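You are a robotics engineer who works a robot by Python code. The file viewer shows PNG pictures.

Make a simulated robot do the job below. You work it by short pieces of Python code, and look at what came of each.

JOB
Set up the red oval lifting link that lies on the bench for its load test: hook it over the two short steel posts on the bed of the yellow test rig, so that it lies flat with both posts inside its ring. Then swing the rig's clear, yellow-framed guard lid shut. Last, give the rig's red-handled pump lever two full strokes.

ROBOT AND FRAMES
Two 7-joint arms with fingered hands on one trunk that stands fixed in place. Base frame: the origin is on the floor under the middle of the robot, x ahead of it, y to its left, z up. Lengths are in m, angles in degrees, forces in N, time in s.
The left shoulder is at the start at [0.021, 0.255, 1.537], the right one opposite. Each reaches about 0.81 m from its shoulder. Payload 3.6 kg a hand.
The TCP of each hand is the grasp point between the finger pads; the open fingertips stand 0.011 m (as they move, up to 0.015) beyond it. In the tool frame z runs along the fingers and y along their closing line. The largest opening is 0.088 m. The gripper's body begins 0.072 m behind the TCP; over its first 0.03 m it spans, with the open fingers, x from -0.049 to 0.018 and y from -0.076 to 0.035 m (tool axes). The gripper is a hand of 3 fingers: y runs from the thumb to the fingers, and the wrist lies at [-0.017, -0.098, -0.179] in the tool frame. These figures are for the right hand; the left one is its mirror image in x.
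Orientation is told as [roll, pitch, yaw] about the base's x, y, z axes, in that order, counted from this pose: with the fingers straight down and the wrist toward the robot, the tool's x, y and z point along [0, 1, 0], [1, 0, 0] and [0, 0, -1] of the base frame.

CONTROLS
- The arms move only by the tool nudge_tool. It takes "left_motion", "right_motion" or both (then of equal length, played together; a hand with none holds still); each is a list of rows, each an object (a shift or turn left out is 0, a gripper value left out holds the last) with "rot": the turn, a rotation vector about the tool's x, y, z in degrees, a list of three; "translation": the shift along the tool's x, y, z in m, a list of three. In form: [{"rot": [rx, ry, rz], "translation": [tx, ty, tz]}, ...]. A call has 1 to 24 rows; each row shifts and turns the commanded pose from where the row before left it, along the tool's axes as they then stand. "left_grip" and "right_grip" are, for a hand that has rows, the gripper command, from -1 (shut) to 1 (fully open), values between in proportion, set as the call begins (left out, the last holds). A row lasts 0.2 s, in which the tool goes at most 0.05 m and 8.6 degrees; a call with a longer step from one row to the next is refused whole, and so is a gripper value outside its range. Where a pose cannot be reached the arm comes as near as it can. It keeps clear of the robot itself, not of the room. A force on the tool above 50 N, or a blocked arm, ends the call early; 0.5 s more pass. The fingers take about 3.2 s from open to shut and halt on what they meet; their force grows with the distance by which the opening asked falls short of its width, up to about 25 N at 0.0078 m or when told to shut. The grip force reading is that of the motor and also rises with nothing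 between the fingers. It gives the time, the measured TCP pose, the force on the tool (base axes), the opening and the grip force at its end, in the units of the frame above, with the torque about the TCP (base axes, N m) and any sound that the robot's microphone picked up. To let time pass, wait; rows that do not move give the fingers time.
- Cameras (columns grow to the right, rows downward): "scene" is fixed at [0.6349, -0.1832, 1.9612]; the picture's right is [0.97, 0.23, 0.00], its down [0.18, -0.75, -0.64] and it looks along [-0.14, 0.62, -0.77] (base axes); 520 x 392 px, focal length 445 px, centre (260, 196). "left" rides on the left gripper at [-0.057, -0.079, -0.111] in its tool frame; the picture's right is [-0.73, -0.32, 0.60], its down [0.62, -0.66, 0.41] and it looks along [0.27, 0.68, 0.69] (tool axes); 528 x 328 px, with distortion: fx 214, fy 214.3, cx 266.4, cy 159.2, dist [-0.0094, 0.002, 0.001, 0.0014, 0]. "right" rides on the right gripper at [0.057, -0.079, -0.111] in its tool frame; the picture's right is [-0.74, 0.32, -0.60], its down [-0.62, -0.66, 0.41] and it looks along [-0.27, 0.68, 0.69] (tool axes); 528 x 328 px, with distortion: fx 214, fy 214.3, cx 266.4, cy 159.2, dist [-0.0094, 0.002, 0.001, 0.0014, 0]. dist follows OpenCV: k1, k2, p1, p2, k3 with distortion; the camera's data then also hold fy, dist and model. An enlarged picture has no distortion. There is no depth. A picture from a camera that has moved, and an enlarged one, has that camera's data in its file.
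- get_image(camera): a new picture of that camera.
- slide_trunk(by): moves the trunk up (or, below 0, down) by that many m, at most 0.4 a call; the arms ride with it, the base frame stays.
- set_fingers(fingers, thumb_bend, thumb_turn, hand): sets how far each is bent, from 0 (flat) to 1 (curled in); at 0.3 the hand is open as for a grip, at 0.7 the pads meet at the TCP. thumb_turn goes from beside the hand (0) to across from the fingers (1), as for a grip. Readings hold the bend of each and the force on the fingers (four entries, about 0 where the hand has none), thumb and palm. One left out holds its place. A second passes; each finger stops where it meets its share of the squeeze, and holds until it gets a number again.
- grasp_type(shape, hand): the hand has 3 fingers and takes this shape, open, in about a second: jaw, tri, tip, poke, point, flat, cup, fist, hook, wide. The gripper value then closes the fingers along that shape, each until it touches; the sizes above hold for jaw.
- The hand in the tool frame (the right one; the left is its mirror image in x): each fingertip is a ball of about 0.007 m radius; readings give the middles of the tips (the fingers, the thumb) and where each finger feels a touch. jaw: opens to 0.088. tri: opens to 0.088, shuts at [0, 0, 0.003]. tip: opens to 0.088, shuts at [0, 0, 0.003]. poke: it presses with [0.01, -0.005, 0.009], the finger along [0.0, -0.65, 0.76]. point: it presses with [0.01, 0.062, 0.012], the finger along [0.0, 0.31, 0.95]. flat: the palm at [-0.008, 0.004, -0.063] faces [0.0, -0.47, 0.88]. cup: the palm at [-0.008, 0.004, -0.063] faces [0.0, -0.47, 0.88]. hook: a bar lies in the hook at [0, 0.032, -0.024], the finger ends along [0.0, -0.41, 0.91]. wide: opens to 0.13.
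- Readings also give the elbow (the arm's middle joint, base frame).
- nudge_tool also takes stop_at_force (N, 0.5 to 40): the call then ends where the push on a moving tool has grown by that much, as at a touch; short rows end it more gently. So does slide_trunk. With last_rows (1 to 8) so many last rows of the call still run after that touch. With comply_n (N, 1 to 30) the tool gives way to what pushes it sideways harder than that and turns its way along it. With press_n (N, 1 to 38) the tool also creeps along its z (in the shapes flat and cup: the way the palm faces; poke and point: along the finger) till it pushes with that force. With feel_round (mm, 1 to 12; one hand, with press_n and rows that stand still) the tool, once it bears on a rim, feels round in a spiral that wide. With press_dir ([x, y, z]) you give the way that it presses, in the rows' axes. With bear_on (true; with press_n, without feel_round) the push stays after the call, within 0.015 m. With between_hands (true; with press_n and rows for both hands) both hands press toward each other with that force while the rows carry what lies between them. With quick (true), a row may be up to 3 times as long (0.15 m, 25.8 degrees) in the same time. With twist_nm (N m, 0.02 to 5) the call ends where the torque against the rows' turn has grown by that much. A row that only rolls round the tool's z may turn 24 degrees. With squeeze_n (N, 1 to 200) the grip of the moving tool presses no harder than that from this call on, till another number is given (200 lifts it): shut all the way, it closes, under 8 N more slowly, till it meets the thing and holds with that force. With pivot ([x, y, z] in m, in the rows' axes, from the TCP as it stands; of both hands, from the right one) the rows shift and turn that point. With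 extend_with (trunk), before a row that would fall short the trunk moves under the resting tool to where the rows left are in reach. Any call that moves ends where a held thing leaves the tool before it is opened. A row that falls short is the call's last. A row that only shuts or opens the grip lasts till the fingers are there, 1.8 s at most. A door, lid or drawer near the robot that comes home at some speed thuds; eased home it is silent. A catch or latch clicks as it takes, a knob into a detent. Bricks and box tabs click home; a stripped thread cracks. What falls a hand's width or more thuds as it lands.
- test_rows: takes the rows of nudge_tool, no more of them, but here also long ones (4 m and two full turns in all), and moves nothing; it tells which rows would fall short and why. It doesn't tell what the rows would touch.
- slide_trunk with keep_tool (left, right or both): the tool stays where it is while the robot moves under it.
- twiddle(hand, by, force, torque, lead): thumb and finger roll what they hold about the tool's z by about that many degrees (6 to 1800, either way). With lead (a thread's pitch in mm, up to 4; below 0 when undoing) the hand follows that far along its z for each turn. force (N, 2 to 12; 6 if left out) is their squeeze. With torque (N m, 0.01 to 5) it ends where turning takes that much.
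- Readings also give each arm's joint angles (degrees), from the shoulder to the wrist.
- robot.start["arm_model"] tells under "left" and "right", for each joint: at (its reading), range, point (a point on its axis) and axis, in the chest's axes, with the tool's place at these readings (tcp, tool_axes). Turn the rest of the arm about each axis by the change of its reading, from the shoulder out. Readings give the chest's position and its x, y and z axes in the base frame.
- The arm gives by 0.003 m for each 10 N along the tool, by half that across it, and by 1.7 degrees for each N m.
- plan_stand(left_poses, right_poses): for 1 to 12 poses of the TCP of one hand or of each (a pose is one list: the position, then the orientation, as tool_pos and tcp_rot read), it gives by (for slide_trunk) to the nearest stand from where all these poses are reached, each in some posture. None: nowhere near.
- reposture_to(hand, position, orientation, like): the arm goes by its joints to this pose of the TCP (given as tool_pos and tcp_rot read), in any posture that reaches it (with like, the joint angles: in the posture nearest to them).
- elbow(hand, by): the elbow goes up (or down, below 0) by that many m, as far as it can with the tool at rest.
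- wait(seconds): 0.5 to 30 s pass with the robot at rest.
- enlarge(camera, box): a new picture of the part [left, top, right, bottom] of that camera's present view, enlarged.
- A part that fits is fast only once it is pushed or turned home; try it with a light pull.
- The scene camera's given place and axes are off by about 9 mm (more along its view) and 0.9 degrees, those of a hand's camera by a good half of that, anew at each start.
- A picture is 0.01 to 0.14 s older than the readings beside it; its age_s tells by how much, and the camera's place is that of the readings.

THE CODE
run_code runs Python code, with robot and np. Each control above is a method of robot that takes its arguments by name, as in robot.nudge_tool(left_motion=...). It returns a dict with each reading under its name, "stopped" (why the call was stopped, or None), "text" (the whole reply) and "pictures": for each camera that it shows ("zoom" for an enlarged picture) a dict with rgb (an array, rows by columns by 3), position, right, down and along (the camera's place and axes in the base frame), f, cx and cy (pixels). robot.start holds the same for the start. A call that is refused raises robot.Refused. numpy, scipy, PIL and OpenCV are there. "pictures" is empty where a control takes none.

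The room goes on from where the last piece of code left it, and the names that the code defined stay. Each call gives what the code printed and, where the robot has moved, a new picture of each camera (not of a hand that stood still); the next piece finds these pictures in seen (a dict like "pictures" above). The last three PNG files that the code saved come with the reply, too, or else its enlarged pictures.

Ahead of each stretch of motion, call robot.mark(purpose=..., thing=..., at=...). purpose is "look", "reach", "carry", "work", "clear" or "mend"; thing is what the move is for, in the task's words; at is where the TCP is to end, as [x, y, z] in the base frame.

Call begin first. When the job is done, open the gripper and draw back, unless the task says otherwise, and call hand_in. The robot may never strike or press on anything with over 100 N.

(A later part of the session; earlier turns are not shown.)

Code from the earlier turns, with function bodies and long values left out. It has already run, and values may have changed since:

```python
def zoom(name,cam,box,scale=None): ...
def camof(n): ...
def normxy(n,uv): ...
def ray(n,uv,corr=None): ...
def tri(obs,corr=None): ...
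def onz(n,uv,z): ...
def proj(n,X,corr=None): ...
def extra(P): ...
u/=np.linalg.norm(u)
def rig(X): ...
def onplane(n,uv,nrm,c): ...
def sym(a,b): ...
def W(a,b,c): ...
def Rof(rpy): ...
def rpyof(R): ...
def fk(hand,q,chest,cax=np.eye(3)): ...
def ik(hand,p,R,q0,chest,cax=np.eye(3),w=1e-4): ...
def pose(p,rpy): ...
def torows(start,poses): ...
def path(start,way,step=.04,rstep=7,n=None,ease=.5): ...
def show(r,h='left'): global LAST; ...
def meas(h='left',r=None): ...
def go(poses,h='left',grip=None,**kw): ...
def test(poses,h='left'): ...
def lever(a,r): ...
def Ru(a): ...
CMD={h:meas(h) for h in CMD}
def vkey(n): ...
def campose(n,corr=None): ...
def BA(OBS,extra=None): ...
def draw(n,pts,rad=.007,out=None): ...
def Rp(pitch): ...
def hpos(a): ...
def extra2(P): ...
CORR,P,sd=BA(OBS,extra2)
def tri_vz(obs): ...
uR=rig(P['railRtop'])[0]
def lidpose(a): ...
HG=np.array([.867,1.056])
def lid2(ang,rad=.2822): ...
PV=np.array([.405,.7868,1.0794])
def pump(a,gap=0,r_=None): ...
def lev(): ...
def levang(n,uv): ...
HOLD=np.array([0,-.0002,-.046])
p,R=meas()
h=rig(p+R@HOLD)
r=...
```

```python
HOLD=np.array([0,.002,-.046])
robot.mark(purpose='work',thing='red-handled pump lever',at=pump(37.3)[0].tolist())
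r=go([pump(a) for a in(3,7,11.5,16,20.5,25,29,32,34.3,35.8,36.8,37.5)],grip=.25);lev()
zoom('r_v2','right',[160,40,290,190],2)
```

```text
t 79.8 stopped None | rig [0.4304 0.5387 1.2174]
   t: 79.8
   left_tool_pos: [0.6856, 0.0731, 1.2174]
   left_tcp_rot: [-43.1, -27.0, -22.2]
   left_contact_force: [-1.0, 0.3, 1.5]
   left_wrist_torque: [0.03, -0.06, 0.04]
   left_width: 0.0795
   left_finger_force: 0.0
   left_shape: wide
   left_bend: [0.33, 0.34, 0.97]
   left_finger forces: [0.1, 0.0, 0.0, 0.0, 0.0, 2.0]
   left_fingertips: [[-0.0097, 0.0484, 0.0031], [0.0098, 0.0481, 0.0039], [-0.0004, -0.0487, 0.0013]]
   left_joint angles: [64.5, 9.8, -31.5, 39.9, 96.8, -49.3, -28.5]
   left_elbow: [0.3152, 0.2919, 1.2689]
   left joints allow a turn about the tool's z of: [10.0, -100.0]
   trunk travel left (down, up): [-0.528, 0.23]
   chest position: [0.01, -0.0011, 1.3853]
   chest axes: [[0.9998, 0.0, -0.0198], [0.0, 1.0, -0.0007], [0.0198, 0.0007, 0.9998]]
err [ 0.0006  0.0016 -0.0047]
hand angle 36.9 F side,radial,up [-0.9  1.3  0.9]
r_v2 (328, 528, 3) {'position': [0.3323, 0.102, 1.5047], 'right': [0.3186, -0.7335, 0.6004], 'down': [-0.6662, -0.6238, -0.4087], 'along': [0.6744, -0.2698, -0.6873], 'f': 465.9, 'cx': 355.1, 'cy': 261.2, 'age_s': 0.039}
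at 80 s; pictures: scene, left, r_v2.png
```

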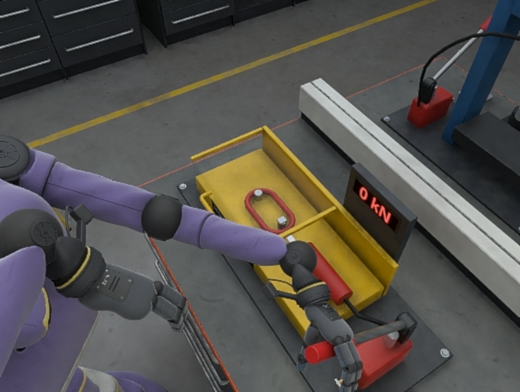

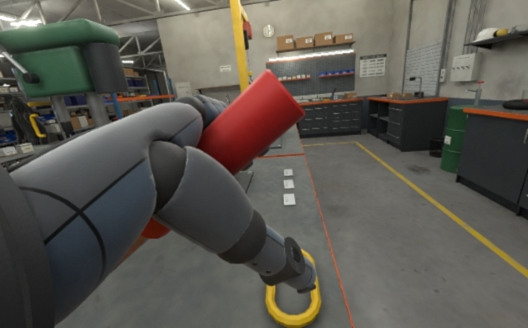

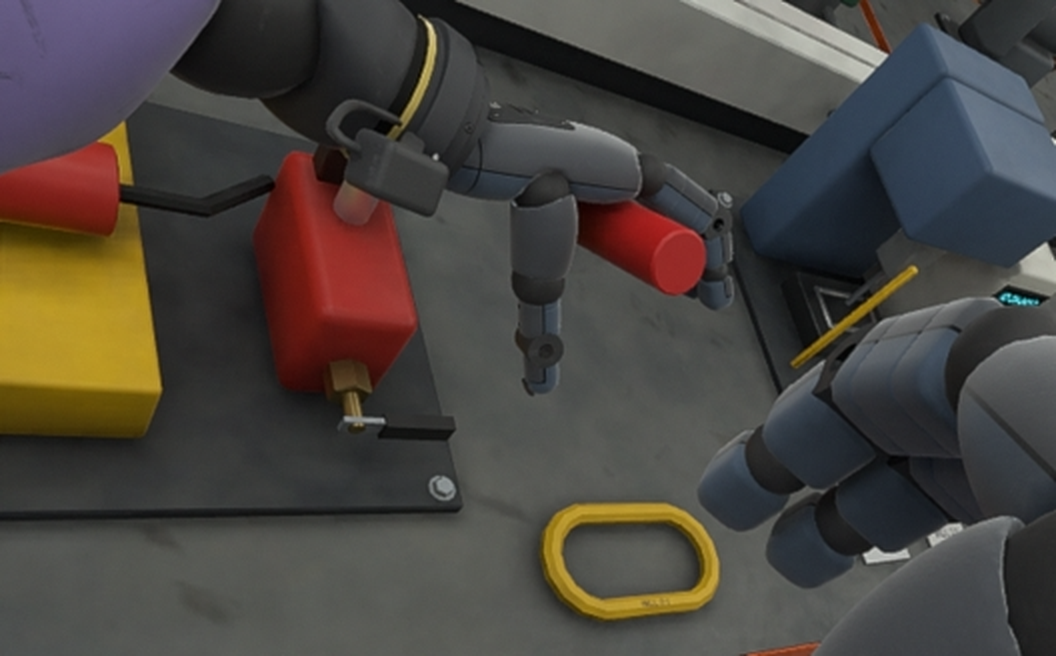

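```python
end=(W(.13,.53,1.31),Rof([-18,-32,0]))
ps=path(CMD['left'],[pump(37.5,.05),pump(37.5,.095),(W(.27,.575,1.31),Rof([-33,-29,-14])),end],n=13,ease=.8)
t=robot.test_rows(left_motion=torows(CMD['left'],ps))['text'];print(len(ps),t)
if t.startswith('every'):
    robot.mark(purpose='clear',thing='red-handled pump lever',at=end[0].tolist())
    r=go(ps)
    zoom('s_f1','scene',[180,115,350,265],2)
    zoom('s_f2','scene',[290,290,430,392],2);draw('s_f2',[P['leverEnd']],.014)
    zoom('r_f3','right',[0,0,300,220],2)
```

```text
13 every row is in reach
left fingertips at the last pose, as now bent (base frame): [[0.508, 0.27, 1.331], [0.512, 0.289, 1.326], [0.427, 0.28, 1.278]]
t 83.3 stopped None | rig [0.1296 0.5288 1.3057]
   t: 83.3
   left_tool_pos: [0.467, 0.2799, 1.3057]
   left_tcp_rot: [-18.0, -32.0, -0.4]
   left_contact_force: [0.2, -0.1, 0.4]
   left_wrist_torque: [0.04, 0.01, -0.01]
   left_width: 0.0795
   left_finger_force: 0.1
   left_shape: wide
   left_bend: [0.33, 0.34, 0.97]
   left_finger forces: [0.1, 0.0, 0.0, 0.1, 0.1, 0.1]
   left_fingertips: [[-0.0097, 0.0484, 0.0031], [0.0098, 0.0481, 0.0039], [-0.0004, -0.0487, 0.0013]]
   left_joint angles: [31.5, 73.4, -22.2, 135.1, 39.5, -50.5, 63.6]
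   left_elbow: [0.1005, 0.5502, 1.3166]
   left joints allow a turn about the tool's z of: [20.0, -110.0]
   trunk travel left (down, up): [-0.528, 0.23]
   chest position: [0.0082, 0.0022, 1.3868]
   chest axes: [[0.9998, 0.0, -0.0189], [-0.0001, 1.0, -0.0012], [0.0189, 0.0012, 0.9998]]
err [-0.0004 -0.0012 -0.0043]
s_f1 (392, 520, 3) {'position': [0.6349, -0.1832, 1.9612], 'right': [0.9739, 0.2268, 0.0], 'down': [0.1751, -0.7519, -0.6356], 'along': [-0.1441, 0.6191, -0.772], 'f': 1163.9, 'cx': 246.9, 'cy': 211.7, 'age_s': 0.059}
s_f2 (392, 520, 3) {'position': [0.6349, -0.1832, 1.9612], 'right': [0.9739, 0.2268, 0.0], 'down': [0.1751, -0.7519, -0.6356], 'along': [-0.1441, 0.6191, -0.772], 'f': 1654.2, 'cx': -111.4, 'cy': -336.0, 'age_s': 0.059}
r_f3 (328, 528, 3) {'position': [0.3312, 0.1017, 1.5036], 'right': [0.3216, -0.7332, 0.5991], 'down': [-0.666, -0.6249, -0.4072], 'along': [0.673, -0.2681, -0.6894], 'f': 314.8, 'cx': 404.7, 'cy': 238.3, 'age_s': 0.053}
at 83 s; pictures: scene, left, s_f1.png, s_f2.png, r_f3.png
```

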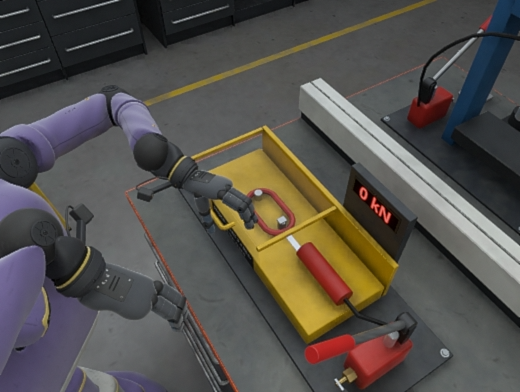

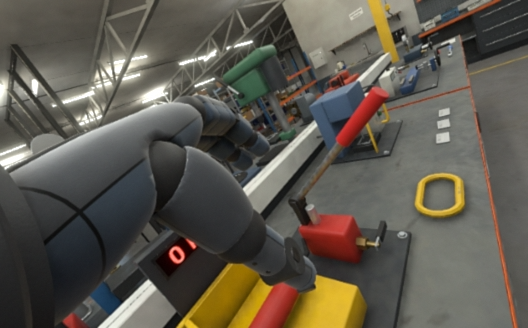

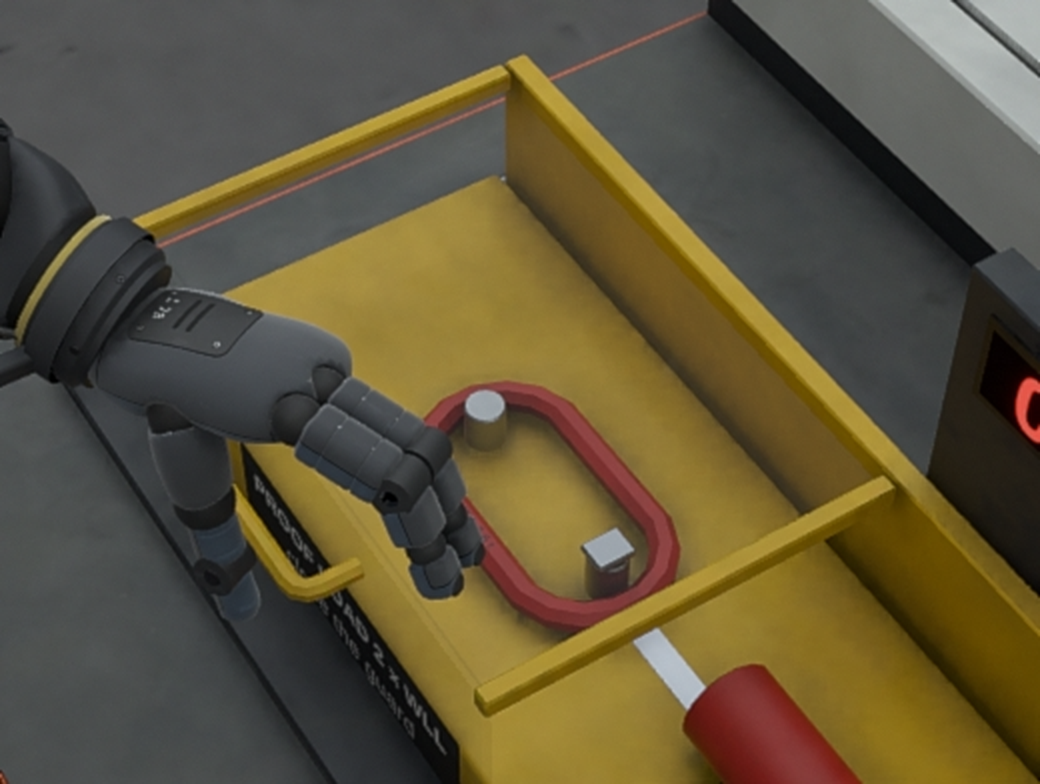

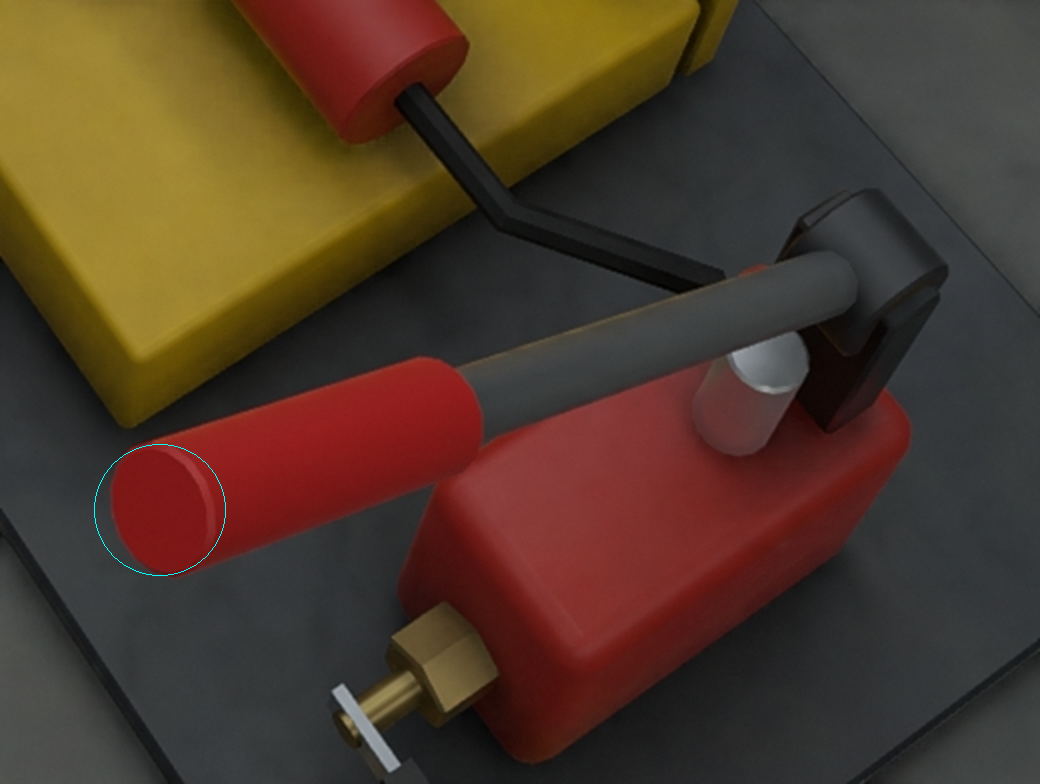

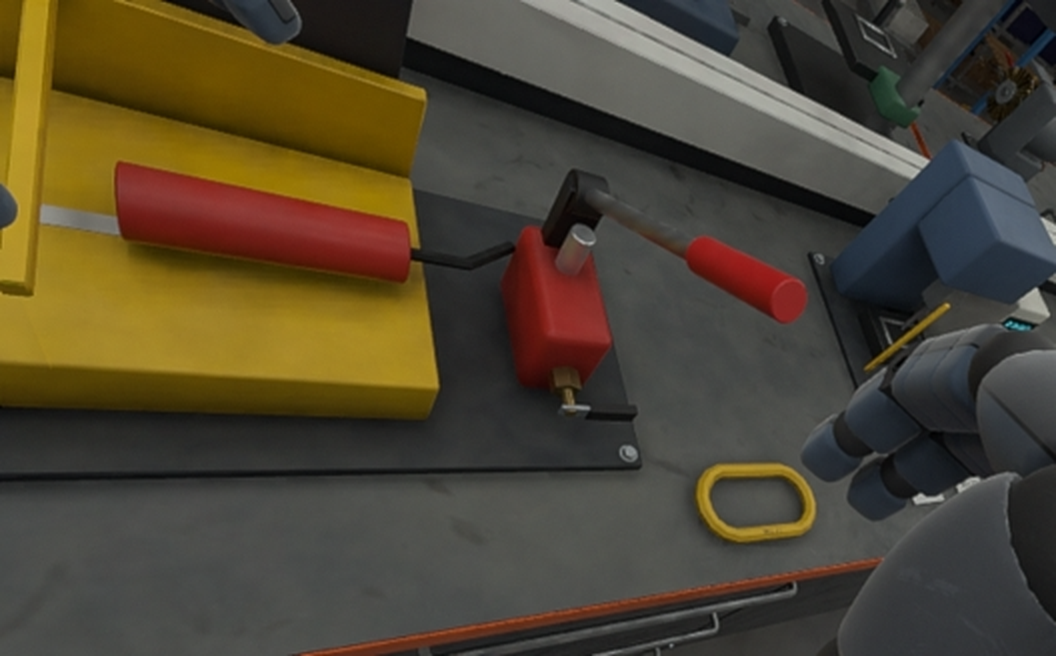

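```python
x=rig(onplane('s_f1',(481,701),u,uR));print('lid angle',np.degrees(np.arctan2(x[2]-HG[1],HG[0]-x[1])))
print('ram travel',rig(onz('s_f1',(608,547),P['postB'][2]))-rig(P['postB']))
print('link far side',rig(onz('s_f1',(566,407),.986)),rig(onz('s_f1',(660,518),.986)),'post A',rig(P['postA']))
```

```text
lid angle 0.043352310563917716
ram travel [0.023  0.0005 0.    ]
link far side [-0.1177  0.7911  0.986 ] [-0.0246  0.7916  0.986 ] post A [-0.1352  0.7487  0.9963]
at 83 s; pictures: none, as the robot has not moved
```

Request:
hand_in()

```text
Handed in.
```

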